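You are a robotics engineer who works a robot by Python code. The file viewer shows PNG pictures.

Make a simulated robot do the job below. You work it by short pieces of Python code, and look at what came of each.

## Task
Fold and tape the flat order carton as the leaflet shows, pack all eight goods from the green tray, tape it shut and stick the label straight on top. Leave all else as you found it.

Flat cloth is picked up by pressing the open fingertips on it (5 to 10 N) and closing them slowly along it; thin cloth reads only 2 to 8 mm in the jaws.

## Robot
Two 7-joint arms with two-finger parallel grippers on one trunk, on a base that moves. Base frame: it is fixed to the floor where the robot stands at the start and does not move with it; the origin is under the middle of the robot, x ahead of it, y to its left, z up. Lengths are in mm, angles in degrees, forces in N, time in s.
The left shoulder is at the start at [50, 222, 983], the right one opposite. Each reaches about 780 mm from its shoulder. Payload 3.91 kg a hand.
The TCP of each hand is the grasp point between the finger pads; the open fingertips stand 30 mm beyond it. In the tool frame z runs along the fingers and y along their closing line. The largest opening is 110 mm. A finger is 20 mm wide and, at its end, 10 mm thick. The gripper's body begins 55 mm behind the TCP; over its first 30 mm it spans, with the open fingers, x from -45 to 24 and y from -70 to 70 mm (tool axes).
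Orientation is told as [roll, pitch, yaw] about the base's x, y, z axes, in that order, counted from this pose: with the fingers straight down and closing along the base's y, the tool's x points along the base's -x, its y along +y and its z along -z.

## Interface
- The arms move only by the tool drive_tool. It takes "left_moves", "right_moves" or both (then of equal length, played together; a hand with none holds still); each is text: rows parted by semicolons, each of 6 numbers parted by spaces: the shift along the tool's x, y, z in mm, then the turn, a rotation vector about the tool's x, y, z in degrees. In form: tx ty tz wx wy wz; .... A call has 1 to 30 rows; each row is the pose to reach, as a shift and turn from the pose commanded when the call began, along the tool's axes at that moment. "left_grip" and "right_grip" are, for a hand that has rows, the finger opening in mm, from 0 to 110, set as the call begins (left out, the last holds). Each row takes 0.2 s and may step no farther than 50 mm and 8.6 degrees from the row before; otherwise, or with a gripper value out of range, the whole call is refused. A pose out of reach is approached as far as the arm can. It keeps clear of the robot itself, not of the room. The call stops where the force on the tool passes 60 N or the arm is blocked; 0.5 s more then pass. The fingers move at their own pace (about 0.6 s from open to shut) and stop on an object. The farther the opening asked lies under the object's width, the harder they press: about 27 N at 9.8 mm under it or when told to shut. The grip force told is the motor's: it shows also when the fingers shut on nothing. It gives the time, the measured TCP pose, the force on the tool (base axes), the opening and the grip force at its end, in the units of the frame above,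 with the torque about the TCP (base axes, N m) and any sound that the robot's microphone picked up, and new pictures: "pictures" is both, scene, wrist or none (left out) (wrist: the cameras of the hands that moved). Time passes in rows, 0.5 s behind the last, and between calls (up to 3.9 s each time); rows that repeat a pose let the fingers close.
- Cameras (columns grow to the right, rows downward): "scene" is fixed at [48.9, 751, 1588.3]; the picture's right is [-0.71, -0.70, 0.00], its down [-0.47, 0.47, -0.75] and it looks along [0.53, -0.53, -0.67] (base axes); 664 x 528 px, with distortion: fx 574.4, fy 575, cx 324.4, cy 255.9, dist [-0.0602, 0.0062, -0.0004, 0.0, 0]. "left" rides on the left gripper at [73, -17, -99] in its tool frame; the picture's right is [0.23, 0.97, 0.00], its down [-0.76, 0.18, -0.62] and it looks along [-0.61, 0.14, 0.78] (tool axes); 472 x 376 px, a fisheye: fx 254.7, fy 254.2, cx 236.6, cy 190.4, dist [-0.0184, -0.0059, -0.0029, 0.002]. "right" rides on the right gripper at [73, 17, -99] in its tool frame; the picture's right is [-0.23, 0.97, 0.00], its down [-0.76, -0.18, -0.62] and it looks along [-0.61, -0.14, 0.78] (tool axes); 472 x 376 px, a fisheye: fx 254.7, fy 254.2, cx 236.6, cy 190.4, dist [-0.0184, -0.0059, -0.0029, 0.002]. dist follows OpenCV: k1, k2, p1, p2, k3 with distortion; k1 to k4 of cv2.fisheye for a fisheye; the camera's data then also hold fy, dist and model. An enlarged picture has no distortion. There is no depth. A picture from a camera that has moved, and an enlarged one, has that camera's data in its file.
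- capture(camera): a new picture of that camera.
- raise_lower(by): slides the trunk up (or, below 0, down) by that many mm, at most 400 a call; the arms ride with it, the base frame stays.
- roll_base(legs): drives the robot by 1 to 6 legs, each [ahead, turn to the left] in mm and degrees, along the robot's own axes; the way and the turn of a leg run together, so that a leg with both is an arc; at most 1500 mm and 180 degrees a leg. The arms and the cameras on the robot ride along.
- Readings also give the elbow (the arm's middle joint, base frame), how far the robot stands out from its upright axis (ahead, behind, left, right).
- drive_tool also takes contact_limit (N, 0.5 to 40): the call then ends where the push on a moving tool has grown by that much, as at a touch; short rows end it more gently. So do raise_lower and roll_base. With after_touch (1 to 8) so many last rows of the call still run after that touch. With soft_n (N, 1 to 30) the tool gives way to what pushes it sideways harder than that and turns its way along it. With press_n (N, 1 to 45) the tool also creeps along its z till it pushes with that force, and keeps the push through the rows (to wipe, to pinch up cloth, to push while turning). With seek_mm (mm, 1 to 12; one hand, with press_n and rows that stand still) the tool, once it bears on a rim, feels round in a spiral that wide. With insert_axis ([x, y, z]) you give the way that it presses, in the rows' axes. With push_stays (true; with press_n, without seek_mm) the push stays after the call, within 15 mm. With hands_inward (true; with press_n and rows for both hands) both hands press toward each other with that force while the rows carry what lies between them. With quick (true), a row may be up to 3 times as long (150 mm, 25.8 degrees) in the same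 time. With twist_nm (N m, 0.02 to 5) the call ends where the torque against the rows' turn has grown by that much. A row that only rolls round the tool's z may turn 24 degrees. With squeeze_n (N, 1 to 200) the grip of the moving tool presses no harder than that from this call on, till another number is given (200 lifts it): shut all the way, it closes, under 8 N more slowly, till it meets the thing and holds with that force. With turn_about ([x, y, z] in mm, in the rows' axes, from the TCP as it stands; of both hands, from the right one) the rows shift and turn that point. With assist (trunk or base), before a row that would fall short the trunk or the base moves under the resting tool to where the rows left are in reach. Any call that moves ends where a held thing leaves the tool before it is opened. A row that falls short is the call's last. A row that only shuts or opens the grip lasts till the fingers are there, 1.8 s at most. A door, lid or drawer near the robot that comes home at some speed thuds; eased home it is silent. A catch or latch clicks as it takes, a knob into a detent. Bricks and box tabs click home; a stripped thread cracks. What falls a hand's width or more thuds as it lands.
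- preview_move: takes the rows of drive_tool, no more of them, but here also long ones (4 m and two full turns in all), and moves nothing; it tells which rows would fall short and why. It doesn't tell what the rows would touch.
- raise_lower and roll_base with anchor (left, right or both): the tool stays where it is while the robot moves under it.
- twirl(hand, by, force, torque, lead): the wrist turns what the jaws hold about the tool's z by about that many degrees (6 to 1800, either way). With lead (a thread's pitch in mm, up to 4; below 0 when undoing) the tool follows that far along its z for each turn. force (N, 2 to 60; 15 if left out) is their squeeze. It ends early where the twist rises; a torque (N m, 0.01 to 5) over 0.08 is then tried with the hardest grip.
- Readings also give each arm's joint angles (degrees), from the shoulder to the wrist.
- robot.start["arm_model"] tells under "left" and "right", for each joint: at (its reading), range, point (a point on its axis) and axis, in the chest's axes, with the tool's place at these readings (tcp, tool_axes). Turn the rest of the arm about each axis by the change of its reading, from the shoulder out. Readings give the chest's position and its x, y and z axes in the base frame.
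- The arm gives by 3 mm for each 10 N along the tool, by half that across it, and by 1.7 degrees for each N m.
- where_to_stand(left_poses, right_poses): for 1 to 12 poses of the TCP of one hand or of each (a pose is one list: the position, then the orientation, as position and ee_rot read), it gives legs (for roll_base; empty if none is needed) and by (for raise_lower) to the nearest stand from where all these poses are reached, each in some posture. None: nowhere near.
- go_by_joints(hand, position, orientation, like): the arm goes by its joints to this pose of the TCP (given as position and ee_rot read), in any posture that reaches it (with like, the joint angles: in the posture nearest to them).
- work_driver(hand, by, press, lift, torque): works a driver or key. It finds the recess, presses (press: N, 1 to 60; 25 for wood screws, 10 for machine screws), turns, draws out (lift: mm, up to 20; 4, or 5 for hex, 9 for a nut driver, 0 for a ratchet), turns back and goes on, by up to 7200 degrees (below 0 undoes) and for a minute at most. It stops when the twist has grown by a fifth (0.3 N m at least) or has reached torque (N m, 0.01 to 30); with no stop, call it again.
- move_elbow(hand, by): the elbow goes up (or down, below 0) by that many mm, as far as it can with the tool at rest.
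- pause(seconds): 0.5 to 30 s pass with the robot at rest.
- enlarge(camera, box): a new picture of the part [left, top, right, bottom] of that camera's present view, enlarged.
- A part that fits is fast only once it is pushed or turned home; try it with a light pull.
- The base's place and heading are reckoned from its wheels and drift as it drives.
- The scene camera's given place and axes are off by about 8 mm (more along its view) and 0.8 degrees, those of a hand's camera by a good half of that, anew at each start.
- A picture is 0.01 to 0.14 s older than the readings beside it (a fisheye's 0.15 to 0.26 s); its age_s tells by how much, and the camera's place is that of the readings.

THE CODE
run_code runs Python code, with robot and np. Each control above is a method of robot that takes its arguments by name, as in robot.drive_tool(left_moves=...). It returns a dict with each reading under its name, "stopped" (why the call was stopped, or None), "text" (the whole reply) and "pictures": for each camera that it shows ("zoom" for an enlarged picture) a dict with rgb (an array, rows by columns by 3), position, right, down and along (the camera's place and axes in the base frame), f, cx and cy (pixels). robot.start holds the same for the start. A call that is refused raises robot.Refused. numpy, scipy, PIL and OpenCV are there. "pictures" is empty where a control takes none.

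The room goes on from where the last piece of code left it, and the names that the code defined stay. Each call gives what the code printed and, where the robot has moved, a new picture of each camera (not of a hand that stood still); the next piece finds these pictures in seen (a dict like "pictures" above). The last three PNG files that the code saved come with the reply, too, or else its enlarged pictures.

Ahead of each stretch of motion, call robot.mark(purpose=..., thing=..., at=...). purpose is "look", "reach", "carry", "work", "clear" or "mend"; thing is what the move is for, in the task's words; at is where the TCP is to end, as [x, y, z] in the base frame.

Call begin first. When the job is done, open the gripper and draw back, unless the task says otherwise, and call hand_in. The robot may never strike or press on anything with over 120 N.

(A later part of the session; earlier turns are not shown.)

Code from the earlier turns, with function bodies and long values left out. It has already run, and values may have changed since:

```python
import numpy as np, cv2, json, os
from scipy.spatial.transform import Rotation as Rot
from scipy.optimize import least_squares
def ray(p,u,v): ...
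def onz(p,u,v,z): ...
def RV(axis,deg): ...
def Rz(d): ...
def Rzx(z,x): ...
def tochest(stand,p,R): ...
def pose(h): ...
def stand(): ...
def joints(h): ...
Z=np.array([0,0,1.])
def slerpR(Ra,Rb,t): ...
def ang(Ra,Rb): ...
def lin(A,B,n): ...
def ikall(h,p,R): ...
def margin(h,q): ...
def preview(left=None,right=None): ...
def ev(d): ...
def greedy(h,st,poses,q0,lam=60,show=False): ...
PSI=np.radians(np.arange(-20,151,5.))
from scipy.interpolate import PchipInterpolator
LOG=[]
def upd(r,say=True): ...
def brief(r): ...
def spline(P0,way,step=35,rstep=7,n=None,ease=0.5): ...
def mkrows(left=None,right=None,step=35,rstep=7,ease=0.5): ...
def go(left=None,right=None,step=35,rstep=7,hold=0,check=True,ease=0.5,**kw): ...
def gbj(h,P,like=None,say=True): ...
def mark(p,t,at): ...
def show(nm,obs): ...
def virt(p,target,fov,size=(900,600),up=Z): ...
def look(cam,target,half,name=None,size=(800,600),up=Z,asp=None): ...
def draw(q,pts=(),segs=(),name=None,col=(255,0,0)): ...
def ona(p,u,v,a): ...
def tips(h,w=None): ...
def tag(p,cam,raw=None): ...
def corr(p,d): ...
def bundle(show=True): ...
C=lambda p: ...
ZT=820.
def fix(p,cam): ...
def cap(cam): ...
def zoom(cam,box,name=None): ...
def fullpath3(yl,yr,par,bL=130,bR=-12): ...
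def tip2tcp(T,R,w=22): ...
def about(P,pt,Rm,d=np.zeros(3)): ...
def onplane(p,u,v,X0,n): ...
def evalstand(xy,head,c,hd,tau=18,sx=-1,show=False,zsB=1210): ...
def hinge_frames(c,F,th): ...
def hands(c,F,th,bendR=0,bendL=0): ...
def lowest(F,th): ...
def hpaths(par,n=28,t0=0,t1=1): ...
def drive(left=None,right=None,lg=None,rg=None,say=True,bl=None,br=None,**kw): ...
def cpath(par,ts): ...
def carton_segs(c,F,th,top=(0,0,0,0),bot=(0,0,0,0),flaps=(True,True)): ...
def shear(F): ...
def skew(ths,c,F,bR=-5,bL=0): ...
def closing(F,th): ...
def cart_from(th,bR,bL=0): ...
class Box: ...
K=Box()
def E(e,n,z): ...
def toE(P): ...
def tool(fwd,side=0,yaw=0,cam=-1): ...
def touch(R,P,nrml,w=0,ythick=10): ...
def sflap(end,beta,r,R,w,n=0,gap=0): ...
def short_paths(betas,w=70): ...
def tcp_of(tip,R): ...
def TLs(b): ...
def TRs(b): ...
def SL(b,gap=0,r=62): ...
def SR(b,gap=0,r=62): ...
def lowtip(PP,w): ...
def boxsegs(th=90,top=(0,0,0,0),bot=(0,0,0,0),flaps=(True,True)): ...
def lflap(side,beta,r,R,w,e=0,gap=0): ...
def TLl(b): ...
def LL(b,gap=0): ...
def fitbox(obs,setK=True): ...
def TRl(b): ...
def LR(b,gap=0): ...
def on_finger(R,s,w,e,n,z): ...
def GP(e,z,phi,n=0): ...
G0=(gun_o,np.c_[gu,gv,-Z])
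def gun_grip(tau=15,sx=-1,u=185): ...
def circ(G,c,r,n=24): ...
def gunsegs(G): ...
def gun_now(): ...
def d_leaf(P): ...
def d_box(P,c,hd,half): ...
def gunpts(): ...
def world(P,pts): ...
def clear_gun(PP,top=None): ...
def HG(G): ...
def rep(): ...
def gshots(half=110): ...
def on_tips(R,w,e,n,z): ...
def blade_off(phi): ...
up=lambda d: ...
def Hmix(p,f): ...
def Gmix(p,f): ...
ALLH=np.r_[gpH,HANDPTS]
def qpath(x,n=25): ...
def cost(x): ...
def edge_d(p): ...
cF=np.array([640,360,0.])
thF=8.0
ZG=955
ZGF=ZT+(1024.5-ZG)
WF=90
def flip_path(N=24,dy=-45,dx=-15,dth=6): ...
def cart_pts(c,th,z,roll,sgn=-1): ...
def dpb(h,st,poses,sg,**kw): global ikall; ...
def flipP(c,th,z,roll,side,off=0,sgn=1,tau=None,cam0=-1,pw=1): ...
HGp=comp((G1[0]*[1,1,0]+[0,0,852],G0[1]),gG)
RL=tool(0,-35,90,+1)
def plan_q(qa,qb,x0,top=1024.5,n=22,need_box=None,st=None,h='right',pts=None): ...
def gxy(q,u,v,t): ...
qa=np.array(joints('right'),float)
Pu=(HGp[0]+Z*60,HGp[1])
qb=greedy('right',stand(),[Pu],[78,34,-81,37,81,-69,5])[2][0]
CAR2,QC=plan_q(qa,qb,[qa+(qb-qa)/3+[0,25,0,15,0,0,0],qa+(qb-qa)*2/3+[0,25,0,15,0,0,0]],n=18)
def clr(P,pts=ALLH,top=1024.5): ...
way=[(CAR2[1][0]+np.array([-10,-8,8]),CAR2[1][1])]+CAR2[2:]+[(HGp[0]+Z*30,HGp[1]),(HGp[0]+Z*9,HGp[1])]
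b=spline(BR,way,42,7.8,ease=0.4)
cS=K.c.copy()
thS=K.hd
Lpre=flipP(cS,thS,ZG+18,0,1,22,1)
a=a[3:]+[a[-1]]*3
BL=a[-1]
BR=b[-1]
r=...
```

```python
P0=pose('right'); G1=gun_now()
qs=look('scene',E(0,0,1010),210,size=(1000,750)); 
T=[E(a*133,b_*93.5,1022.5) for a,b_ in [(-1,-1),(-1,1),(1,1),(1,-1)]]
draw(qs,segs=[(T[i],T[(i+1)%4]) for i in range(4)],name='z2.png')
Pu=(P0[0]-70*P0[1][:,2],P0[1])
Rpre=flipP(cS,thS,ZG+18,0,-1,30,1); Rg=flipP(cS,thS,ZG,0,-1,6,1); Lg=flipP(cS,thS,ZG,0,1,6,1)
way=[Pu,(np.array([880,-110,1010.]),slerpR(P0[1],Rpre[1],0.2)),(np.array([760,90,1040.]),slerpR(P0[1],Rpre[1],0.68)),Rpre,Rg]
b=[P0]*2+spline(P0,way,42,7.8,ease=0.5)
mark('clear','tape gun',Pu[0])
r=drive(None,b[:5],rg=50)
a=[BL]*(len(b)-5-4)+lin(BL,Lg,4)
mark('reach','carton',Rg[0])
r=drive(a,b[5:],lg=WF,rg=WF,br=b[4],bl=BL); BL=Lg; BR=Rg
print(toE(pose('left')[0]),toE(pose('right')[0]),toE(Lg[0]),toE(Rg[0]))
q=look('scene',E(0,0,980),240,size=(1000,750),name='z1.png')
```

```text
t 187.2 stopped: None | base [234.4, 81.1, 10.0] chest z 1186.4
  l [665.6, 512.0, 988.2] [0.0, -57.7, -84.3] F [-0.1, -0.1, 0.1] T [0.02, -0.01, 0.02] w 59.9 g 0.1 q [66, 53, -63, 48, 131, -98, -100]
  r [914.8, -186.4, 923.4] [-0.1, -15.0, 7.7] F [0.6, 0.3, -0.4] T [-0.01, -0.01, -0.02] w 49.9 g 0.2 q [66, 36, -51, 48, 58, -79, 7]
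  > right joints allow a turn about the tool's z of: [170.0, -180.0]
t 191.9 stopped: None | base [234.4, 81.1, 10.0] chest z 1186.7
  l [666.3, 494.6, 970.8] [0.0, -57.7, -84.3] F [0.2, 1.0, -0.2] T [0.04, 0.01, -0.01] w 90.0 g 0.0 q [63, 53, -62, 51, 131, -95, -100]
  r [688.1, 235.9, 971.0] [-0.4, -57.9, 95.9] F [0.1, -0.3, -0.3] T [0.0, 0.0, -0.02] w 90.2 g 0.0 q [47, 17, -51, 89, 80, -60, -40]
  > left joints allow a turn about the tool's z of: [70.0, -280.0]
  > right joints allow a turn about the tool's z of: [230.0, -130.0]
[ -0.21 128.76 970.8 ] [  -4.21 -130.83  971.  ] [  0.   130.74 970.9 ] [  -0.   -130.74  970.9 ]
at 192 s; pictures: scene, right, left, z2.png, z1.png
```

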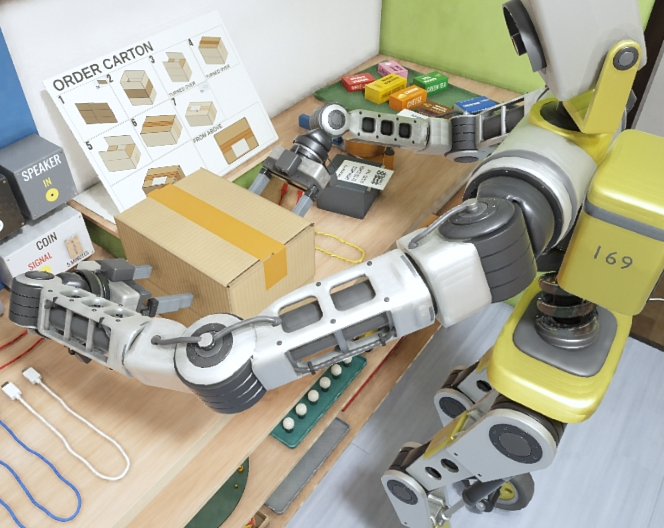

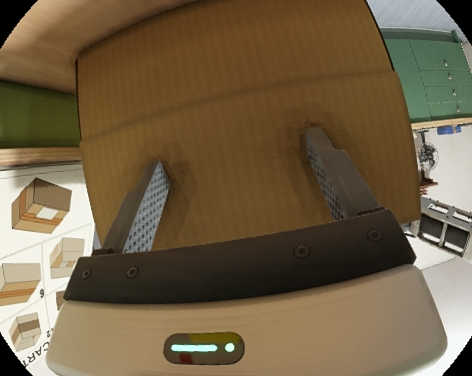

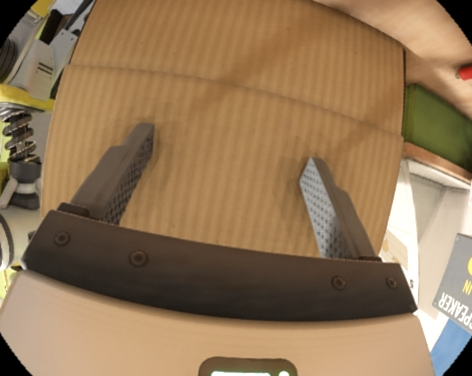

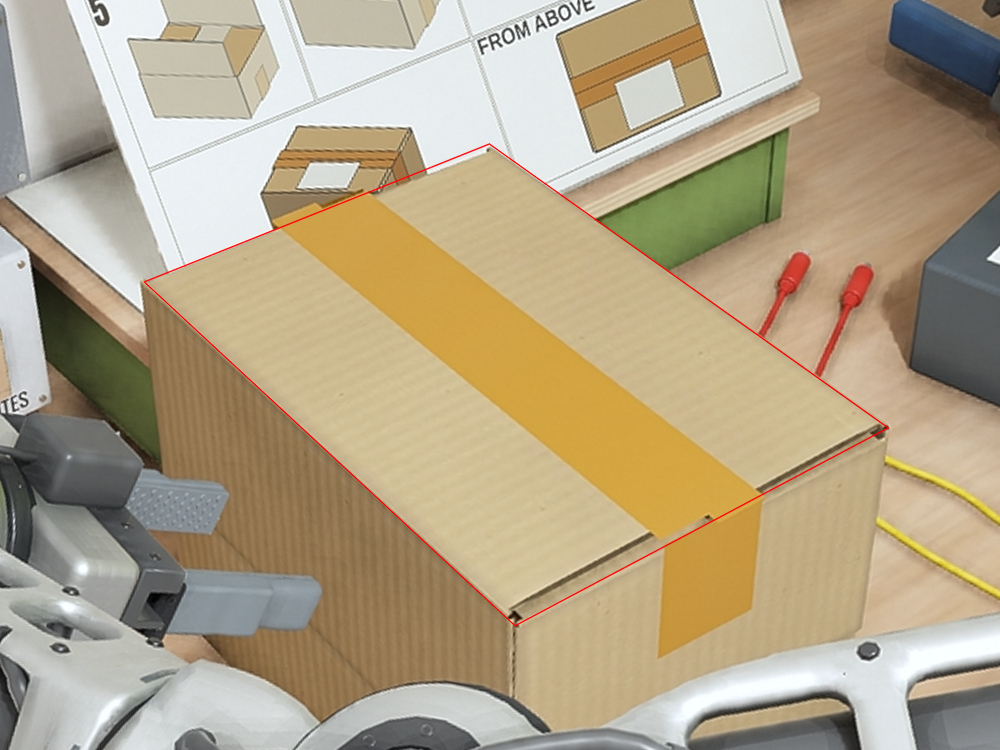

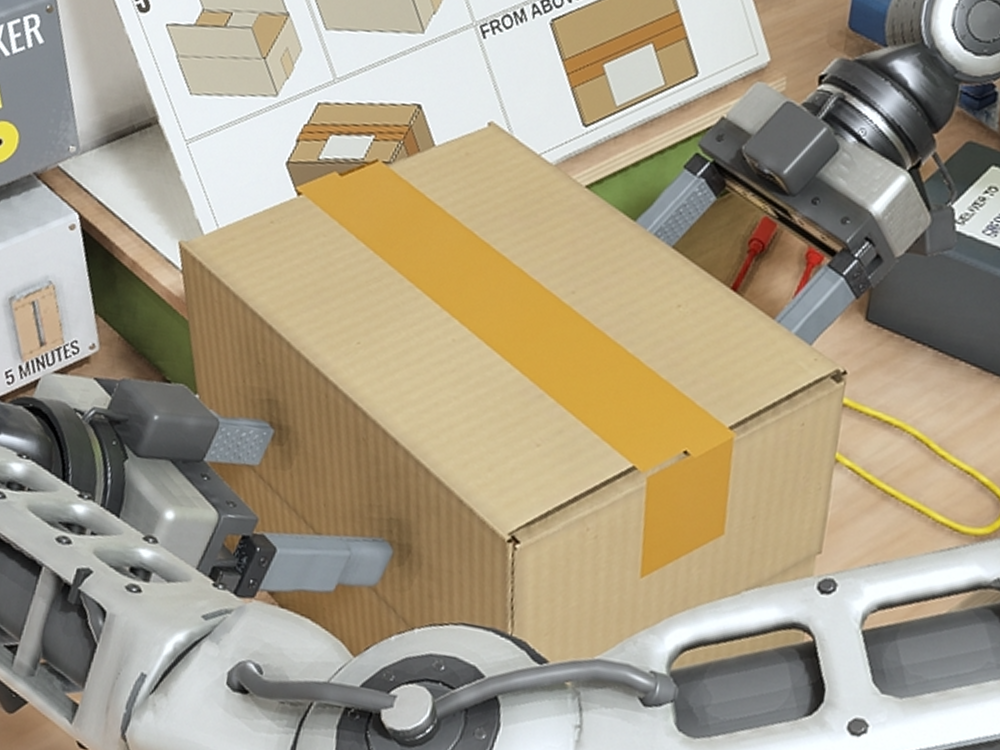

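```python
def flip_path(N=24,dy=-65,dx=-22,dth=10,zend=None):
    out=[]
    for t in np.linspace(0,1,N+1):
        u=np.clip((t-0.06)/0.9,0,1); roll=180*(0.85*u+0.15*u*u*(3-2*u))
        z=float(PchipInterpolator([0,0.08,0.18,0.33,0.6,0.8,0.92,1],[ZG,ZG+36,1020,1032,1004,966,930,ZGF+12])(t))
        f=np.clip((t-0.05)/0.5,0,1); f=f*f*(3-2*f); b=np.sin(np.pi*np.clip((t-0.04)/0.94,0,1))**1.5
        out.append((cS+(cF-cS)*f+b*np.array([dx,dy,0]),thS+(thF-thS)*f+dth*b,z,roll))
    return out
for N in (29,30,34,36,38,40):
    FP=flip_path(N); A=[flipP(*f,1,-3,1) for f in FP]; B=[flipP(*f,-1,-3,1) for f in FP]
    print(N,max(ang(x[1],y[1]) for x,y in zip(A,A[1:])),max(ang(x[1],y[1]) for x,y in zip(B,B[1:])))
FP=flip_path(28); A=[flipP(*f,1,-3,1) for f in FP]; B=[flipP(*f,-1,-3,1) for f in FP]
print([round(cart_pts(*f,sgn=1)[:,2].min()-ZT) for f in FP])
r=preview(A,B); print(r['text'])
```

```text
29 8.642594205174396 8.570644835616042
30 8.358986041190128 8.27768478380258
34 7.373556266718276 7.310079167283264
36 6.962836748963047 6.905114253061308
38 6.598638917029896 6.5420523155172985
40 6.270114625988469 6.214797396015816
[0, 18, 28, 28, 28, 25, 22, 20, 21, 23, 26, 31, 38, 48, 59, 53, 42, 33, 27, 22, 20, 19, 19, 20, 22, 23, 25, 25, 12]
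left hand would fall short: row 28, 29 (row 28: joint 6, 7 at its end (1 is at the shoulder); short by 5.0 mm and 96.0 degrees; another posture of the arm reaches the last pose; with assist the robot looks for a place from which the rows are in reach)
at 192 s; pictures: scene
```

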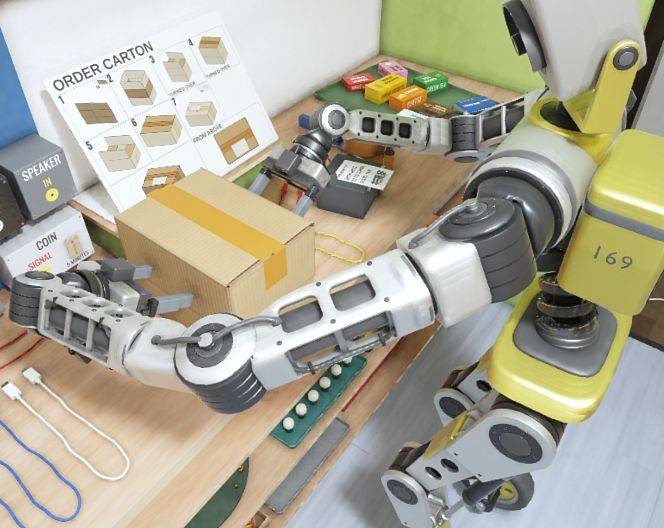

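```python
def rows_of(base,poses):
    p0,Rb=base; out=[]; w0=np.zeros(3)
    for p,R in poses:
        t=Rb.T@(np.array(p,float)-p0); w=np.degrees(Rot.from_matrix(Rb.T@R).as_rotvec()); n=np.linalg.norm(w)
        if n>90:
            w2=w*(n-360)/n
            if np.linalg.norm(w2-w0)<np.linalg.norm(w-w0): w=w2
        w0=w; out.append(' '.join('%.2f'%v for v in np.r_[t,w]))
    return '; '.join(out)
FP=flip_path(30); A=[flipP(*f,1,-3,1) for f in FP]; B=[flipP(*f,-1,-3,1) for f in FP]
print(rows_of(pose('left'),A[1:]).split(';')[-4:])
r=preview(A[1:],B[1:]); print(r['text'])
```

```text
[' 6.08 -54.02 25.65 0.76 -13.08 -172.49', ' 17.61 -48.73 27.24 0.44 -7.61 -177.49', ' 29.20 -44.89 30.62 0.47 -3.21 -181.24', ' 39.97 -44.42 36.72 0.47 -3.08 -181.20']
every row is in reach
at 192 s; pictures: scene
```

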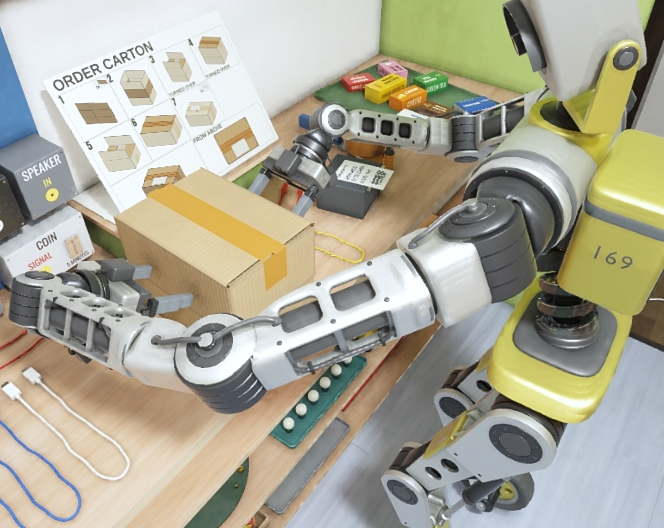

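```python
Lg=flipP(cS,thS,ZG,0,1,0,1); Rg=flipP(cS,thS,ZG,0,-1,0,1)
mark('reach','carton',Rg[0])
a=lin(pose('left'),Lg,2)+[Lg]*4; b=lin(pose('right'),Rg,2)+[Rg]*4
r=drive(a,b,press_n=12,hands_inward=True)
print(toE(pose('left')[0]),toE(pose('right')[0]),toE(Lg[0]),toE(Rg[0]))
```

```text
t 193.4 stopped: None | base [234.4, 81.1, 10.0] chest z 1186.7
  l [667.9, 490.4, 971.6] [-0.1, -57.5, -83.5] F [-0.3, 11.4, -0.6] T [0.12, -0.09, 0.11] w 90.3 g 0.2 q [62, 54, -62, 53, 131, -93, -98]
  r [692.6, 244.1, 970.2] [0.0, -58.0, 96.5] F [-1.1, -11.6, 0.5] T [-0.02, -0.06, 0.36] w 90.7 g 1.7 q [48, 15, -51, 86, 81, -60, -41]
  > left_mean force: [0.81, 13.97, -0.45]
  > right_mean force: [-1.14, -14.13, 1.5]
  > left joints allow a turn about the tool's z of: [70.0, -280.0]
  > right joints allow a turn about the tool's z of: [230.0, -130.0]
[  0.96 124.42 971.6 ] [   1.08 -123.12  970.2 ] [  0.   124.74 970.9 ] [  -0.   -124.74  970.9 ]
at 193 s; pictures: scene, right, left
```

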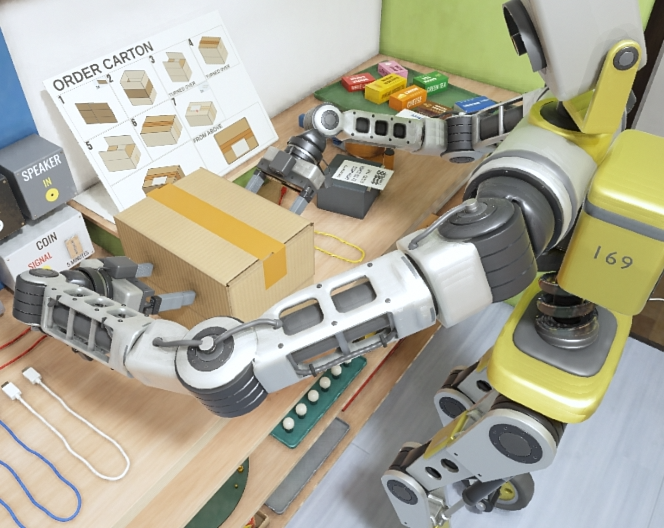

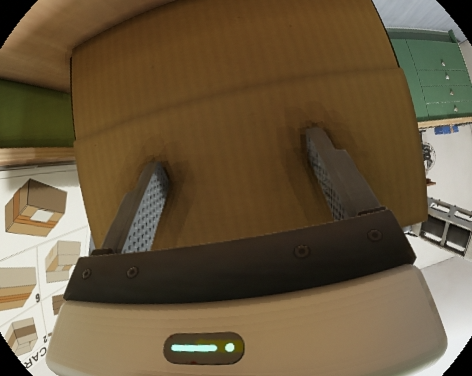

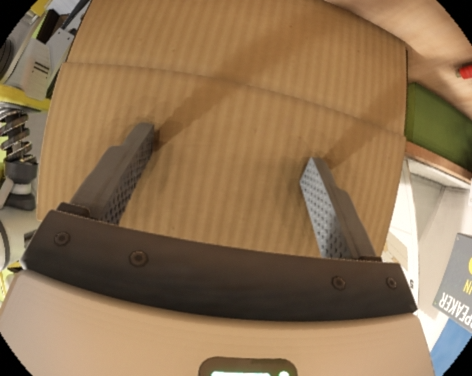

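```python
FP=flip_path(30); A=[flipP(*f,1,0,1) for f in FP]; B=[flipP(*f,-1,0,1) for f in FP]
mark('carry','carton',B[-1][0])
r=drive(A[1:],B[1:],bl=A[0],br=B[0],press_n=13,hands_inward=True)
print(pose('left')[0]-A[-1][0],pose('right')[0]-B[-1][0])
q=look('scene',cF+Z*900,240,size=(1000,750),name='z1.png')
```

```text
t 199.9 stopped: None | base [234.4, 81.1, 10.0] chest z 1186.7
  l [621.6, 482.9, 918.8] [0.1, 57.7, 98.2] F [-2.2, 11.5, -0.4] T [0.12, 0.04, -0.1] w 90.2 g 0.3 q [41, 58, -44, 65, 125, -88, 82]
  r [659.1, 238.2, 915.5] [0.1, 57.7, -81.9] F [2.0, -11.2, -1.0] T [-0.14, -0.05, 0.08] w 90.2 g 0.9 q [42, 17, -55, 88, 81, -55, 135]
  > left joints allow a turn about the tool's z of: [260.0, -90.0]
  > right joints allow a turn about the tool's z of: [40.0, -300.0]
[-1.04 -0.63  1.4 ] [ 1.74  1.73 -1.9 ]
at 200 s; pictures: scene, right, left, z1.png
```

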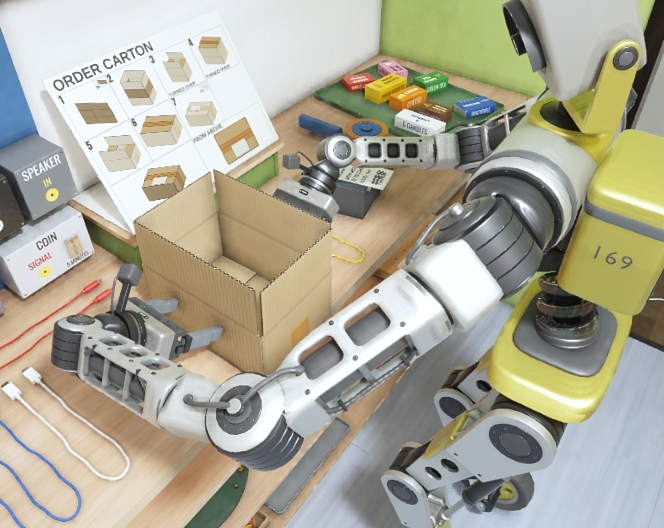

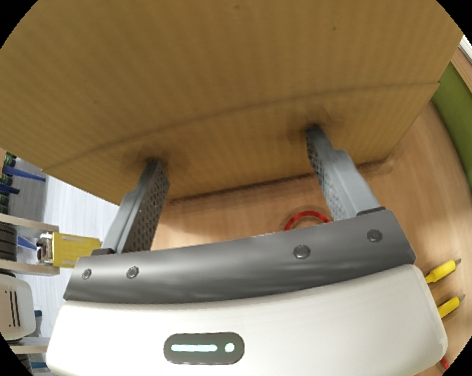

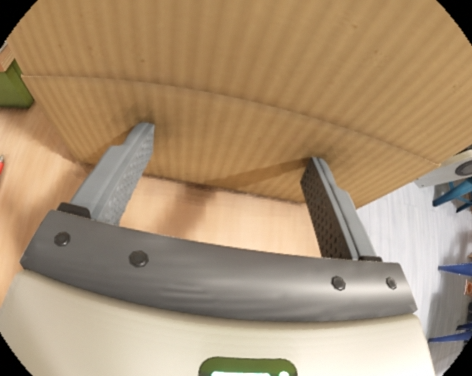

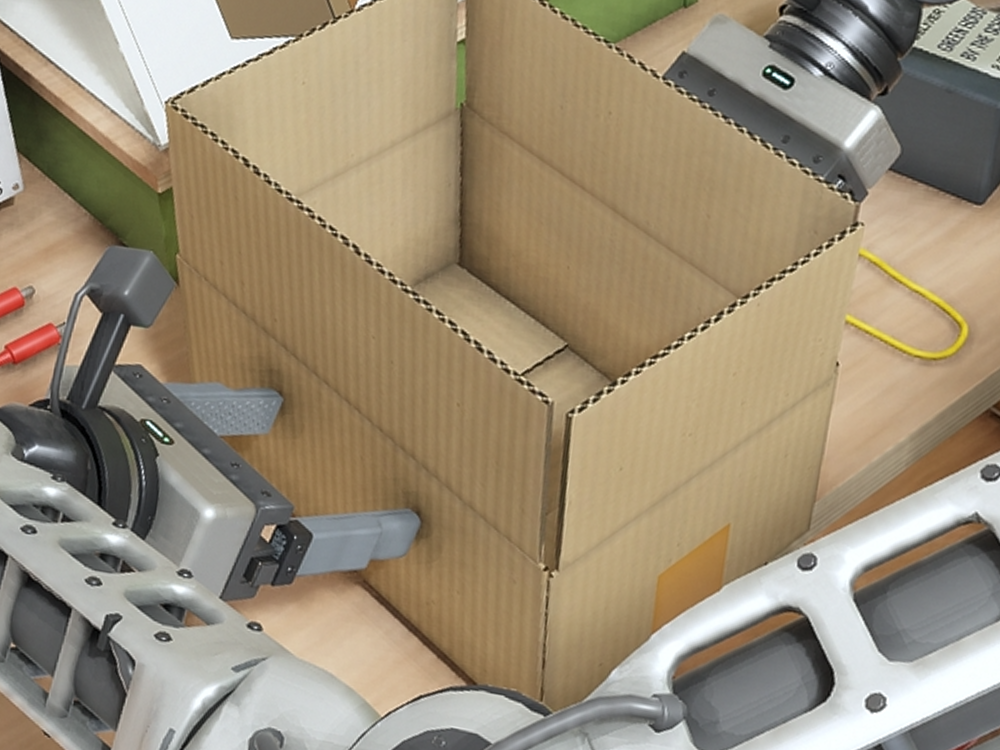

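```python
A0,B0=A[-1],B[-1]
dz=[5,9,12,13.5,13.5]
mark('carry','carton',B0[0]-Z*13.5)
r=drive([(A0[0]-Z*d,A0[1]) for d in dz],[(B0[0]-Z*d,B0[1]) for d in dz],bl=A0,br=B0,press_n=10,hands_inward=True)
```

```text
t 201.2 stopped: None | base [234.4, 81.1, 10.0] chest z 1187.9
  l [621.0, 484.3, 907.6] [0.3, 57.7, 98.3] F [-1.5, 11.5, 4.9] T [-0.06, 0.03, -0.1] w 90.2 g 0.5 q [41, 57, -45, 63, 125, -88, 80]
  r [659.2, 238.0, 906.5] [0.1, 58.6, -81.7] F [0.8, -8.8, 5.6] T [0.11, 0.05, -0.03] w 89.8 g 0.0 q [40, 17, -54, 87, 82, -54, 132]
  > left joints allow a turn about the tool's z of: [250.0, -100.0]
  > right joints allow a turn about the tool's z of: [40.0, -300.0]
at 201 s; pictures: scene, right, left
```

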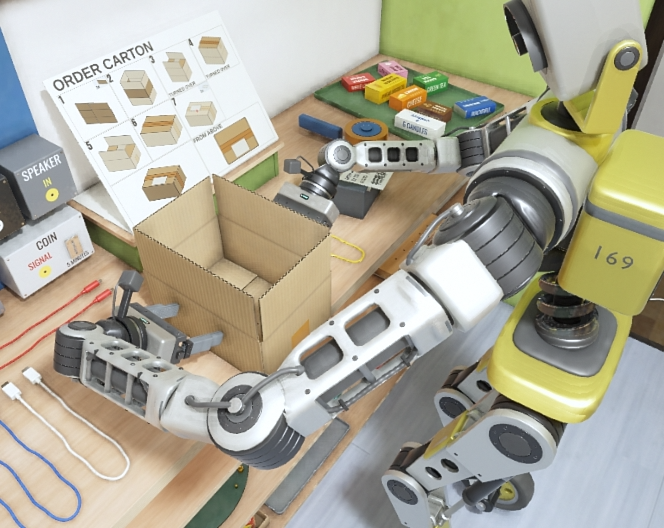

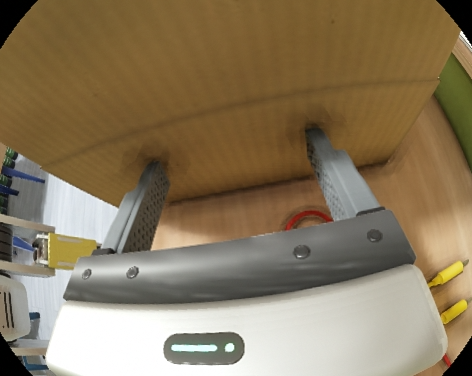

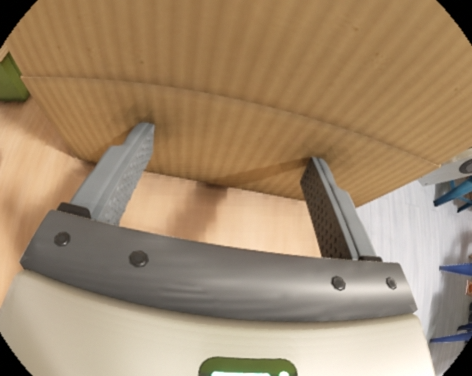

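```python
za=zoom('scene',[150,300,560,528],'z1.png'); zb=zoom('scene',[380,60,664,330],'z2.png')
for i in range(24,38):
    l=LOG[i]; print(i,l['clock'],l['robot x, y, heading'],round(l['chest position'][2]),np.round(l['left_position']),np.round(l['left_joint angles']),l['left_width'],'|',np.round(l['right_position']),np.round(l['right_joint angles']))
print(robot.start['text'][:1500])
```

```text
24 52.4 [231.7, 80.7, 18.9] 1182 [ 618.  464. 1120.] [ 104.   43.  -86.   85.   99. -106. -152.] 3.0 | [ 653.  264. 1139.] [  97.    8.  -73.   91.   77. -100.   98.]
25 54.2 [232.2, 80.8, 18.9] 1181 [ 593.  459. 1100.] [ 101.   48.  -86.   94.   99. -104. -148.] 3.0 | [ 637.  265. 1120.] [  99.    7.  -78.   92.   79. -100.  100.]
26 57.5 [236.1, 78.9, 35.0] 1182 [ 594.  459. 1100.] [ 100.   22.  -85.   74.   97. -102. -158.] 3.0 | [ 637.  266. 1120.] [  98.   26.  -76.  108.   81. -106.  111.]
27 61.9 [236.2, 78.9, 35.0] 1182 [ 490.  357. 1156.] [ 105.   42.  -73.  128.   91.  -88. -122.] 70.1 | [ 832.  372. 1166.] [105.  -2. -78.  13.  87. -90.  49.]
28 64.7 [236.1, 78.9, 35.0] 1181 [ 568.  362. 1089.] [  96.   36.  -83.  121.   71.  -77. -124.] 70.2 | [ 759.  372. 1103.] [ 98.  11. -82.  60.  78. -91.  80.]
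29 69.4 [236.1, 78.9, 35.0] 1183 [ 586.  370. 1018.] [  88.   33.  -89.  116.   63.  -72. -124.] 70.1 | [ 746.  378. 1016.] [ 91.   5. -88.  55.  75. -90.  80.]
30 70.6 [236.2, 78.9, 35.0] 1185 [ 588.  367. 1046.] [  89.   35.  -87.  119.   61.  -71. -123.] 70.1 | [ 740.  379. 1048.] [ 94.   5. -88.  56.  77. -92.  81.]
31 75.2 [236.1, 78.9, 35.0] 1183 [ 597.  506. 1118.] [  96.   24.  -77.   54.  109. -105.  -84.] 50.1 | [ 660.  230. 1108.] [ 82.  60. -68. 122.  92. -60.   3.]
32 77.6 [236.1, 78.9, 35.0] 1182 [ 599.  474. 1119.] [  96.   25.  -78.   63.  109. -102.  -76.] 50.1 | [ 656.  256. 1107.] [ 82.  55. -69. 119.  90. -59.   4.]
33 80.1 [236.1, 78.9, 35.0] 1182 [ 641.  493. 1133.] [  99.   10.  -77.   30.  108. -108.  -92.] 59.8 | [ 679.  337. 1111.] [ 101.   13.  -83.   68.   96. -102.   -3.]
34 88.1 [236.2, 78.9, 35.0] 1184 [ 648.  419. 1059.] [ 83.  15. -70.  47. 119. -96. -85.] 59.8 | [ 677.  337. 1042.] [ 94.  14. -86.  73.  92. -95.  -1.]
35 90.6 [236.1, 78.9, 35.0] 1184 [ 648.  420. 1052.] [ 82.  15. -70.  46. 118. -96. -86.] 59.8 | [ 710.  221. 1126.] [ 84.  57. -65. 109.  99. -70.  -8.]
36 96.5 [236.1, 78.9, 35.0] 1181 [ 648.  419. 1052.] [ 83.  15. -71.  46. 119. -96. -86.] 59.8 | [ 702.  313. 1055.] [ 73.  47. -70. 104.  87. -48.  -8.]
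37 101.8 [236.1, 78.9, 35.0] 1185 [ 611.  361. 1056.] [  91.   19.  -82.   93.   84.  -90. -137.] 59.8 | [ 736.  314. 1047.] [ 66.  48. -66.  98.  96. -38. -24.]
clock: 0.0
left_position: [279.0, 353.8, 951.8]
left_ee_rot: [-0.1, 0.0, 0.0]
left_contact_force: [-0.3, 0.4, -0.5]
left_torque: [-0.03, -0.04, 0.02]
left_width: 109.8
left_finger_force: 0.1
left_joint angles: [19.0, 113.4, 3.8, 124.5, -58.0, 95.9, -147.1]
left_elbow: [28.5, 494.9, 1103.7]
right_position: [277.3, 31.0, 1012.8]
right_ee_rot: [0.0, 0.1, 0.0]
right_contact_force: [-0.4, -0.1, 0.0]
right_torque: [0.03, 0.0, -0.02]
right_width: 110.2
right_finger_force: 0.0
right_joint angles: [106.1, 3.3, -61.1, 100.5, -66.7, 114.8, -73.4]
right_elbow: [337.7, -223.5, 1075.2]
trunk travel left (down, up): [-225.0, 257.0]
robot x, y, heading: [-2.1, -2.9, -0.0]
stands out: [397.0, 293.0, 568.0, 293.0]
chest position: [-0.2, -0.9, 983.7]
chest axes: [[1.0, 0.0, 0.0], [0.0, 1.0, 0.0], [0.0, 0.0, 1.0]]
at 201 s; pictures: z1.png, z2.png
```

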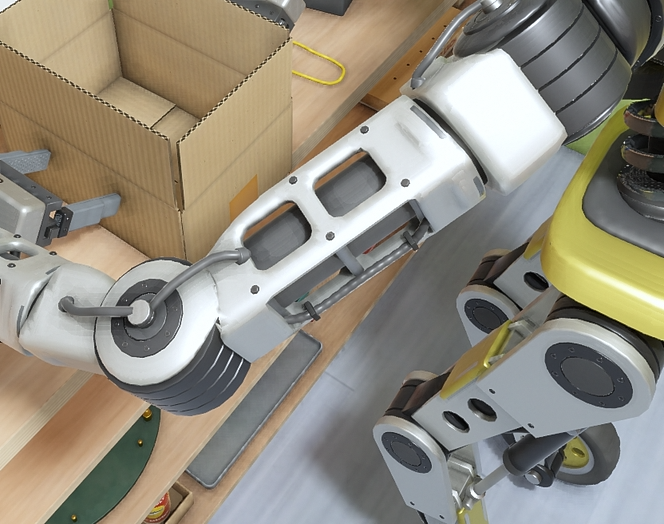

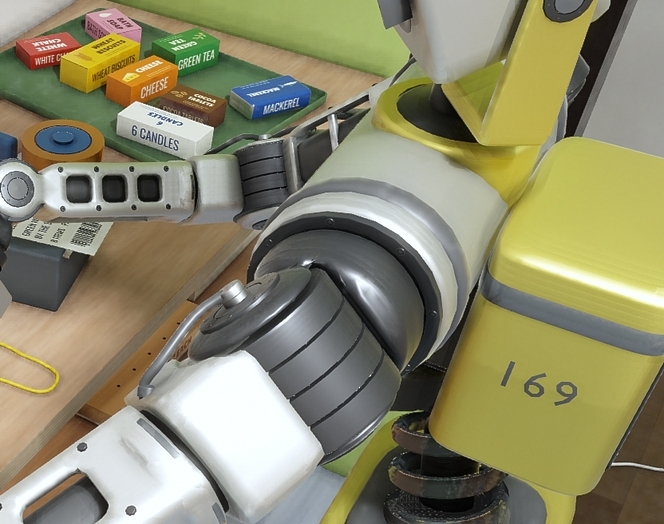

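```python
for uv,z in [((213,38),820),((385,76),820),((345,478),0)]:
    p=onz(zb,*uv,z); print(p,'perp',round(p@ev(8.4)),'s',round(p@ev(98.4)))
qa_=look('scene',[830,-480,850],135,size=(1100,700),name='z1.png')
qb_=look('scene',[1030,-520,850],135,size=(1100,700),name='z2.png')
```

```text
[ 971.38 -717.94  820.  ] perp 856 s -852
[ 701.32 -790.4   820.  ] perp 578 s -884
[ 576.99 -802.47    0.  ] perp 454 s -878
at 201 s; pictures: z1.png, z2.png
```

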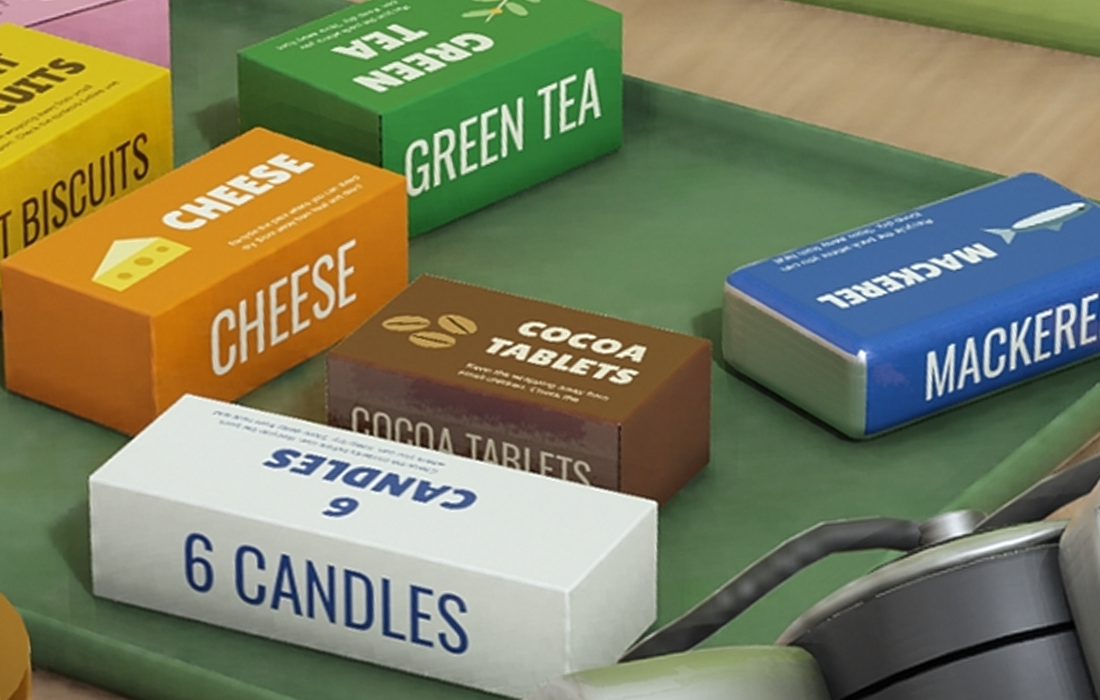

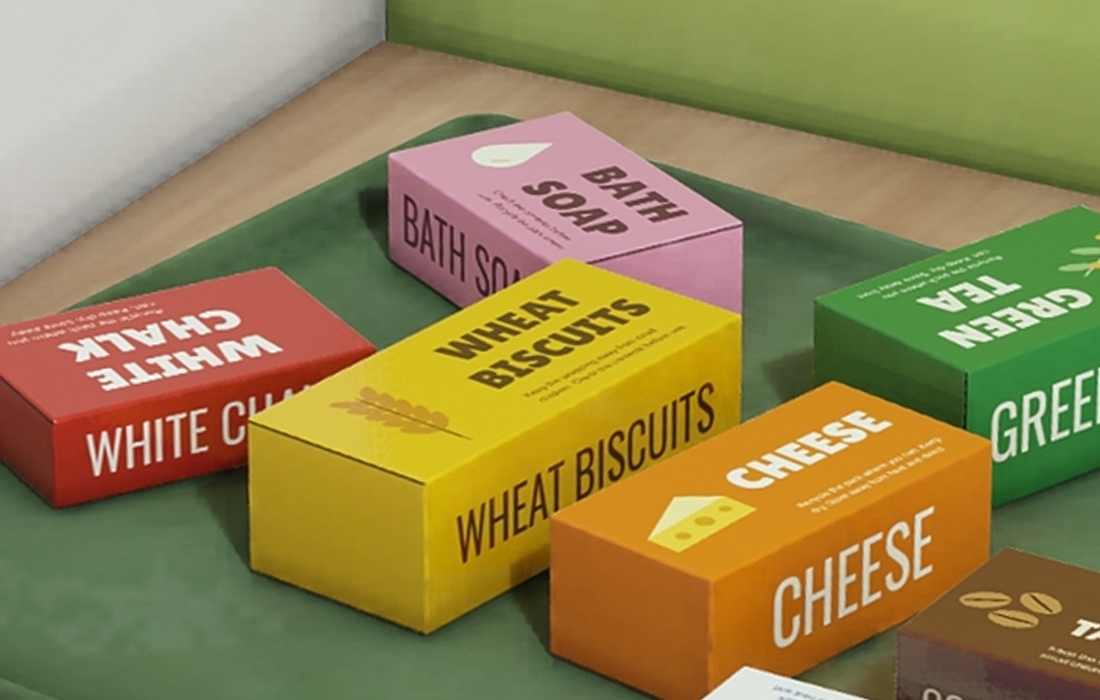

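```python
Z0=824.
GD={}
def gbox(g,z0=None):
    z0=g.get('z0',Z0) if z0 is None else z0
    c=np.array([g['x'],g['y'],z0]); a=ev(g['th'])*g['L']/2; b=ev(g['th']+90)*g['W']/2
    return np.array([c+i*a+j*b+Z*g['H']*k for k in (1,0) for i,j in ((1,1),(1,-1),(-1,-1),(-1,1))])
def gsegs(g):
    C=gbox(g); return [(C[i],C[(i+1)%4]) for i in range(4)]+[(C[i],C[i+4]) for i in range(4)]+[(C[4+i],C[4+(i+1)%4]) for i in range(4)]
def fitgood(name,g0,obs,free=('x','y','th','L','W','H')):
    # obs: (picture,u,v,top?)
    g=dict(g0)
    def res(x,idx=None):
        g.update(zip(free,x)); C=gbox(g); r=[]
        for k,(p,u,v,top) in enumerate(obs):
            o,d=ray(p,u,v); r+=list(np.cross(C[idx[k]]-o,d))
        return r
    for it in range(2):
        C=gbox(g); idx=[]
        for p,u,v,top in obs:
            o,d=ray(p,u,v); cand=range(4) if top else range(4,8); idx.append(min(cand,key=lambda i:np.linalg.norm(np.cross(C[i]-o,d))))
        s=least_squares(lambda x:res(x,idx),[g[k] for k in free]); g.update(zip(free,s.x))
    print(name,{k:round(float(v),1) for k,v in g.items()},'res',np.round(np.linalg.norm(np.reshape(s.fun,(-1,3)),axis=1),1),idx)
    GD[name]=g; return g
mk=lambda *v: dict(zip(('x','y','L','W','H','th'),map(float,v)))
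T_=lambda p,l:[(p,u,v,1) for u,v in l]; B_=lambda p,l:[(p,u,v,0) for u,v in l]
fitgood('candles',mk(826,-388,125,50,30,7),T_(qa_,[(90,476),(187,394),(657,503),(568,589)])+B_(qa_,[(94,596)]))
fitgood('cheese',mk(944,-487,114,42,30,88),T_(qb_,[(551,515),(834,381),(991,440),(712,582)])+B_(qb_,[(551,651)]))
fitgood('cocoa',mk(833,-463,80,48,34,7),T_(qa_,[(326,357),(418,274),(711,342),(620,425)])+B_(qa_,[(710,461)]))
fitgood('mackerel',mk(780,-581,104,56,24,70),T_(qa_,[(720,275),(1035,168),(868,353)])+B_(qa_,[(866,442),(721,362)]))
fitgood('tea',mk(950,-600,90,50,39,77),T_(qa_,[(237,50),(382,113),(622,13)])+B_(qa_,[(621,147)]))
fitgood('chalk',mk(1113,-467,87,55,25,67),T_(qb_,[(275,266),(376,347),(52,420)])+B_(qb_,[(56,506)]))
fitgood('biscuits',mk(1022,-484,129,52,36,91),T_(qb_,[(248,421),(570,257),(741,315),(422,483)])+B_(qb_,[(251,570),(425,634)]))
fitgood('soap',mk(1088,-595,86,52,29,161),T_(qb_,[(388,154),(566,112),(743,224)])+B_(qb_,[(389,260)]))
import matplotlib; matplotlib.use('Agg'); import matplotlib.pyplot as plt
fig,ax=plt.subplots(figsize=(7,7))
for k,g in GD.items():
    C=gbox(g)[:4]; ax.fill(-C[:,1],C[:,0],alpha=.4); ax.text(-g['y'],g['x'],k+' %d'%g['H'],ha='center')
ax.set_aspect('equal'); ax.grid(); fig.savefig('z1.png')
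```

```text
candles {'x': 819.6, 'y': -386.5, 'L': 125.0, 'W': 46.8, 'H': 32.2, 'th': 6.3} res [0.1 0.  0.1 0.2 0. ] [0, 1, 2, 3, 4]
cheese {'x': 932.9, 'y': -480.1, 'L': 100.4, 'W': 49.2, 'H': 34.9, 'th': 85.3} res [0.3 0.2 0.3 0.4 0. ] [1, 2, 3, 0, 5]
cocoa {'x': 829.5, 'y': -464.7, 'L': 80.3, 'W': 49.6, 'H': 33.0, 'th': 5.8} res [0.5 0.6 0.2 0.2 0.1] [0, 1, 2, 3, 6]
mackerel {'x': 773.6, 'y': -581.2, 'L': 104.7, 'W': 56.5, 'H': 24.3, 'th': 70.3} res [0.5 0.5 0.5 0.3 0.2] [1, 2, 0, 4, 5]
tea {'x': 943.4, 'y': -598.7, 'L': 89.1, 'W': 55.4, 'H': 39.5, 'th': 77.7} res [0.1 0.2 0.1 0.1] [1, 0, 3, 7]
chalk {'x': 1111.9, 'y': -470.9, 'L': 87.9, 'W': 55.8, 'H': 23.2, 'th': 66.4} res [0.1 0.1 0.2 0.2] [2, 3, 0, 4]
biscuits {'x': 1016.1, 'y': -482.0, 'L': 121.5, 'W': 53.6, 'H': 39.3, 'th': 89.0} res [0.  0.3 0.2 0.2 0.  0.2] [1, 2, 3, 0, 5, 4]
soap {'x': 1082.6, 'y': -593.6, 'L': 86.0, 'W': 54.2, 'H': 30.1, 'th': 159.1} res [0. 0. 0. 0.] [2, 3, 0, 6]
Traceback (most recent call last):
  File "code142", line 34, in <module>
    import matplotlib; matplotlib.use('Agg'); import matplotlib.pyplot as plt
    ^^^^^^^^^^^^^^^^^
ModuleNotFoundError: No module named 'matplotlib'
at 201 s; pictures: none, as the robot has not moved
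```

```python
K.c=cF.copy(); K.hd=thF; K.zh=933.
def ori(az,pitch=0,tilt=0):
    """camera toward az; pitch>0: tips lean away from the camera side"""
    R=Rzx(-Z,ev(az)); return RV(ev(az),tilt)@RV(R[:,1],-pitch)@R
print(ori(180,15)[:,2])
def depth(g): return min(22,g['H']-7)
def tipP(pt,R): # fingertip's lowest edge at pt
    low=10*abs(R[2,0]); return np.array(pt)+Z*low-30*R[:,2],R
def grasp(n,az,pitch=0,dz=0):
    g=GD[n]; return tipP([g['x'],g['y'],g.get('z0',Z0)+g['H']-depth(g)+dz],ori(az,pitch))
def place(n,e,nn,zb,az,pitch=0,dz=0):
    g=GD[n]; return tipP(E(e,nn,zb+g['H']-depth(g)+dz),ori(az,pitch))
def stl(s,perp=268,hd=98.4,cz=1187): p=perp*ev(8.4)+s*ev(98.4); return (p[0],p[1],hd,cz)
def best(h,st,P,lo=30,hi=130):
    q,el=ikall(h,*tochest(st,*P))
    if q is None: return 'out %d'%el
    m=margin(h,q); psi=np.degrees(np.tile(PSI,4)); m=np.where((psi>=lo)&(psi<=hi),m,-99); k=m.argmax()
    e=Rz(st[2])@el[k]+[st[0],st[1],st[3]]
    return 'm%d psi%d q%s el_s %d z %d'%(m[k],psi[k],np.round(q[k]).astype(int).tolist(),e@ev(98.4),e[2])
for s in (-270,-300):
  for cz in (1130,1187):
    st=stl(s,cz=cz); print('C',s,cz)
    for nm,P in dict(c_p=place('biscuits',17,-20,823,98),c_m=place('biscuits',17,20,823,278),near=place('cheese',-55,-24,826,98),far=place('tea',94,0,826,188,12),
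        cheese=grasp('cheese',85.3),cheese2=grasp('cheese',265.3),mack=grasp('mackerel',70.3),cand=grasp('candles',186.3),cand2=grasp('candles',6.3),cocoa=grasp('cocoa',95.8,12),cocoa2=grasp('cocoa',275.8,12),tea=grasp('tea',167.7,12),bis=grasp('biscuits',89)).items(): print('  ',nm,best('right',st,P))
st=stl(-500,cz=1150); print('T')
for nm,P in dict(tea=grasp('tea',167.7,12),bis=grasp('biscuits',89),soap=grasp('soap',159.1,0),soap10=grasp('soap',159.1,10),chalk=grasp('chalk',66.4),chalk2=grasp('chalk',156.4,12)).items(): print('  ',nm,best('right',st,P))
```

```text
[ 0.26 -0.   -0.97]
C -270 1130
   c_p m38 psi95 q[89, 56, -104, 66, -84, 77, 9] el_s -38 z 1123
   c_m m38 psi100 q[90, 46, -108, 49, 102, -77, 2] el_s 1 z 1123
   near m37 psi95 q[89, 54, -102, 76, -88, 77, 23] el_s -28 z 1121
   far m37 psi100 q[91, 51, -110, 52, -90, 76, -88] el_s -17 z 1127
   cheese m2 psi35 q[-63, 19, 117, 55, -132, 101, -104] el_s -469 z 1013
   cheese2 m2 psi35 q[-63, 19, 117, 55, -132, 101, 76] el_s -469 z 1013
   mack m7 psi35 q[-58, -3, 131, 67, -137, 106, -107] el_s -479 z 983
   cand m7 psi45 q[-58, -6, 107, 104, 60, -108, 0] el_s -474 z 975
   cand2 m7 psi45 q[-58, -6, 107, 104, -120, 108, 0] el_s -474 z 975
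   cocoa m7 psi45 q[-58, -5, 109, 97, -133, 105, -99] el_s -476 z 978
   cocoa2 m4 psi40 q[-59, 1, 119, 75, -117, 110, 68] el_s -480 z 986
   tea out 588
   bis out 605
C -270 1187
   c_p m43 psi95 q[79, 54, -99, 61, -87, 72, 8] el_s -31 z 1148
   c_m m40 psi95 q[79, 43, -98, 43, 96, -74, 0] el_s 5 z 1139
   near m42 psi95 q[79, 52, -98, 72, -91, 72, 22] el_s -23 z 1147
   far m42 psi100 q[82, 48, -105, 46, -92, 71, -89] el_s -9 z 1150
   cheese m7 psi35 q[-59, 20, 114, 49, -134, 94, -106] el_s -459 z 1052
   cheese2 m6 psi35 q[-59, 20, 114, 49, -134, 94, 74] el_s -459 z 1052
   mack m11 psi35 q[-54, -2, 128, 62, -139, 99, -109] el_s -468 z 1022
   cand m12 psi45 q[-54, -7, 101, 100, 55, -100, -3] el_s -461 z 1013
   cand2 m12 psi45 q[-54, -7, 101, 100, -125, 100, -3] el_s -461 z 1013
   cocoa m15 psi40 q[-51, -5, 108, 93, -142, 100, -103] el_s -454 z 1002
   cocoa2 m10 psi40 q[-55, 0, 115, 70, -121, 104, 64] el_s -469 z 1024
   tea out 598
   bis out 614
C -300 1130
   c_p m38 psi100 q[91, 48, -109, 53, -79, 76, 4] el_s -38 z 1126
   c_m m26 psi65 q[76, 34, -66, 28, 70, -88, -8] el_s 0 z 1077
   near m39 psi100 q[91, 47, -108, 66, -82, 75, 18] el_s -33 z 1129
   far m32 psi80 q[80, 42, -83, 34, -107, 83, -96] el_s -18 z 1091
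   cheese m5 psi35 q[-61, 17, 115, 64, -131, 104, -98] el_s -497 z 999
   cheese2 m5 psi35 q[-61, 17, 115, 64, -131, 104, 82] el_s -497 z 999
   mack m7 psi40 q[-57, -7, 125, 77, -131, 107, -99] el_s -505 z 978
   cand m6 psi45 q[-57, -6, 104, 109, 61, -108, 6] el_s -503 z 973
   cand2 m6 psi45 q[-57, -6, 104, 109, -119, 108, 6] el_s -503 z 973
   cocoa m7 psi45 q[-58, -6, 107, 103, -133, 107, -94] el_s -504 z 975
   cocoa2 m5 psi45 q[-60, -3, 113, 83, -111, 108, 76] el_s -512 z 989
   tea m-2 psi35 q[-68, 18, 124, 40, -131, 86, 159] el_s -512 z 1036
   bis m11 psi119 q[92, 136, -135, 15, -48, 78, -115] el_s -452 z 1107
C -300 1187
   c_p m42 psi100 q[82, 46, -104, 48, -80, 71, 2] el_s -31 z 1150
   c_m out 587
   near m42 psi100 q[83, 45, -104, 61, -85, 70, 16] el_s -27 z 1153
   far m21 psi45 q[66, 33, -42, 24, -141, 82, -104] el_s -8 z 1098
   cheese m9 psi35 q[-56, 17, 111, 60, -133, 97, -100] el_s -486 z 1037
   cheese2 m9 psi35 q[-56, 17, 111, 60, -133, 97, 80] el_s -486 z 1037
   mack m13 psi35 q[-50, -5, 127, 72, -138, 102, -104] el_s -487 z 1006
   cand m12 psi45 q[-53, -8, 98, 105, 55, -101, 3] el_s -490 z 1011
   cand2 m12 psi45 q[-53, -8, 98, 105, -125, 101, 3] el_s -490 z 1011
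   cocoa m13 psi40 q[-50, -6, 105, 99, -141, 102, -98] el_s -481 z 998
   cocoa2 m10 psi40 q[-53, -2, 113, 79, -119, 104, 70] el_s -493 z 1014
   tea m1 psi35 q[-65, 20, 122, 32, -131, 78, 156] el_s -502 z 1079
   bis out 595
T
   tea m14 psi35 q[-52, 4, 107, 97, 48, -99, 17] el_s -685 z 970
   bis m10 psi35 q[-53, 29, 96, 76, -128, 104, -72] el_s -652 z 1003
   soap m17 psi105 q[98, 129, -127, 20, 118, -75, 7] el_s -623 z 1115
   soap10 m10 psi130 q[76, 136, -135, 51, 136, -49, 17] el_s -651 z 1185
   chalk m25 psi95 q[99, 121, -121, 28, -72, 75, -63] el_s -586 z 1117
   chalk2 m20 psi125 q[71, 126, -126, 56, -56, 48, -139] el_s -605 z 1190
at 201 s; pictures: none, as the robot has not moved
```

```python
def info(h,st,P,lo=40,hi=130):
    q,el=ikall(h,*tochest(st,*P))
    if q is None: return -int(el)
    m=margin(h,q); psi=np.degrees(np.tile(PSI,4)); m=np.where((psi>=lo)&(psi<=hi)&(q[:,0]>0),m,-99); return int(m.max())
for hd in (45,55,65,75,85):
    a=np.radians(hd-8.4)
    for ss in (-240,-275):
        s=ss-(50*np.sin(a)-222*np.cos(a)); st=stl(s,270,hd,1150)
        PPd=dict(c=place('biscuits',17,-20,823,98),near=place('cheese',-55,-24,826,98),far=place('tea',94,0,826,188,12),far25=place('tea',94,0,826,188,25),
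        cheese=grasp('cheese',85.3),cheese10=grasp('cheese',85.3,10),mack=grasp('mackerel',70.3),cand=grasp('candles',186.3),cocoa=grasp('cocoa',95.8,12),cocoaW=grasp('cocoa',185.8),tea=grasp('tea',167.7,12),tea25=grasp('tea',167.7,25),bis=grasp('biscuits',89),bis15=grasp('biscuits',89,15),chalk30=grasp('chalk',156.4,30),soap35=grasp('soap',159.1,35))
        print(hd,ss,round(s),{k:info('right',st,P) for k,P in PPd.items()})
```

```text
45 -240 -92 {'c': 20, 'near': 21, 'far': -587, 'far25': 14, 'cheese': 40, 'cheese10': 49, 'mack': 26, 'cand': 28, 'cocoa': 28, 'cocoaW': 29, 'tea': -602, 'tea25': 31, 'bis': -631, 'bis15': -606, 'chalk30': -607, 'soap35': -632}
45 -275 -127 {'c': 3, 'near': 12, 'far': -617, 'far25': -599, 'cheese': 47, 'cheese10': 47, 'mack': 23, 'cand': 28, 'cocoa': 28, 'cocoaW': 28, 'tea': 26, 'tea25': 33, 'bis': -610, 'bis15': -588, 'chalk30': -589, 'soap35': -608}
55 -240 -124 {'c': 31, 'near': 30, 'far': 22, 'far25': 25, 'cheese': 38, 'cheese10': 37, 'mack': 14, 'cand': 19, 'cocoa': 19, 'cocoaW': 19, 'tea': -588, 'tea25': 24, 'bis': -613, 'bis15': -587, 'chalk30': -588, 'soap35': -617}
55 -275 -159 {'c': 18, 'near': 22, 'far': -607, 'far25': -590, 'cheese': 35, 'cheese10': 35, 'mack': 11, 'cand': 19, 'cocoa': 19, 'cocoaW': 18, 'tea': 29, 'tea25': 23, 'bis': -591, 'bis15': 34, 'chalk30': 33, 'soap35': -592}
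65 -240 -160 {'c': 39, 'near': 39, 'far': 34, 'far25': 34, 'cheese': 25, 'cheese10': 26, 'mack': 2, 'cand': 9, 'cocoa': 9, 'cocoaW': 8, 'tea': 22, 'tea25': 14, 'bis': -600, 'bis15': 29, 'chalk30': 28, 'soap35': -605}
65 -275 -195 {'c': 30, 'near': 31, 'far': -599, 'far25': 17, 'cheese': 25, 'cheese10': 25, 'mack': 0, 'cand': 10, 'cocoa': 9, 'cocoaW': 8, 'tea': 19, 'tea25': 13, 'bis': 25, 'bis15': 38, 'chalk30': 28, 'soap35': 22}
75 -240 -198 {'c': 40, 'near': 40, 'far': 38, 'far25': 37, 'cheese': 15, 'cheese10': 16, 'mack': -9, 'cand': 0, 'cocoa': 0, 'cocoaW': -1, 'tea': 12, 'tea25': 4, 'bis': -592, 'bis15': 27, 'chalk30': 25, 'soap35': -599}
75 -275 -233 {'c': 36, 'near': 39, 'far': -595, 'far25': 22, 'cheese': 14, 'cheese10': 15, 'mack': -11, 'cand': 1, 'cocoa': 0, 'cocoaW': -1, 'tea': 9, 'tea25': 1, 'bis': 26, 'bis15': 27, 'chalk30': 24, 'soap35': 18}
85 -240 -237 {'c': 39, 'near': 39, 'far': 38, 'far25': 38, 'cheese': 4, 'cheese10': 5, 'mack': -20, 'cand': -9, 'cocoa': -10, 'cocoaW': -12, 'tea': 2, 'tea25': -6, 'bis': -589, 'bis15': 18, 'chalk30': 17, 'soap35': -596}
85 -275 -272 {'c': 38, 'near': 39, 'far': -593, 'far25': 24, 'cheese': 4, 'cheese10': 5, 'mack': -22, 'cand': -7, 'cocoa': -9, 'cocoaW': -11, 'tea': 0, 'tea25': -8, 'bis': 17, 'bis15': 19, 'chalk30': 17, 'soap35': 10}
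at 201 s; pictures: none, as the robot has not moved
```

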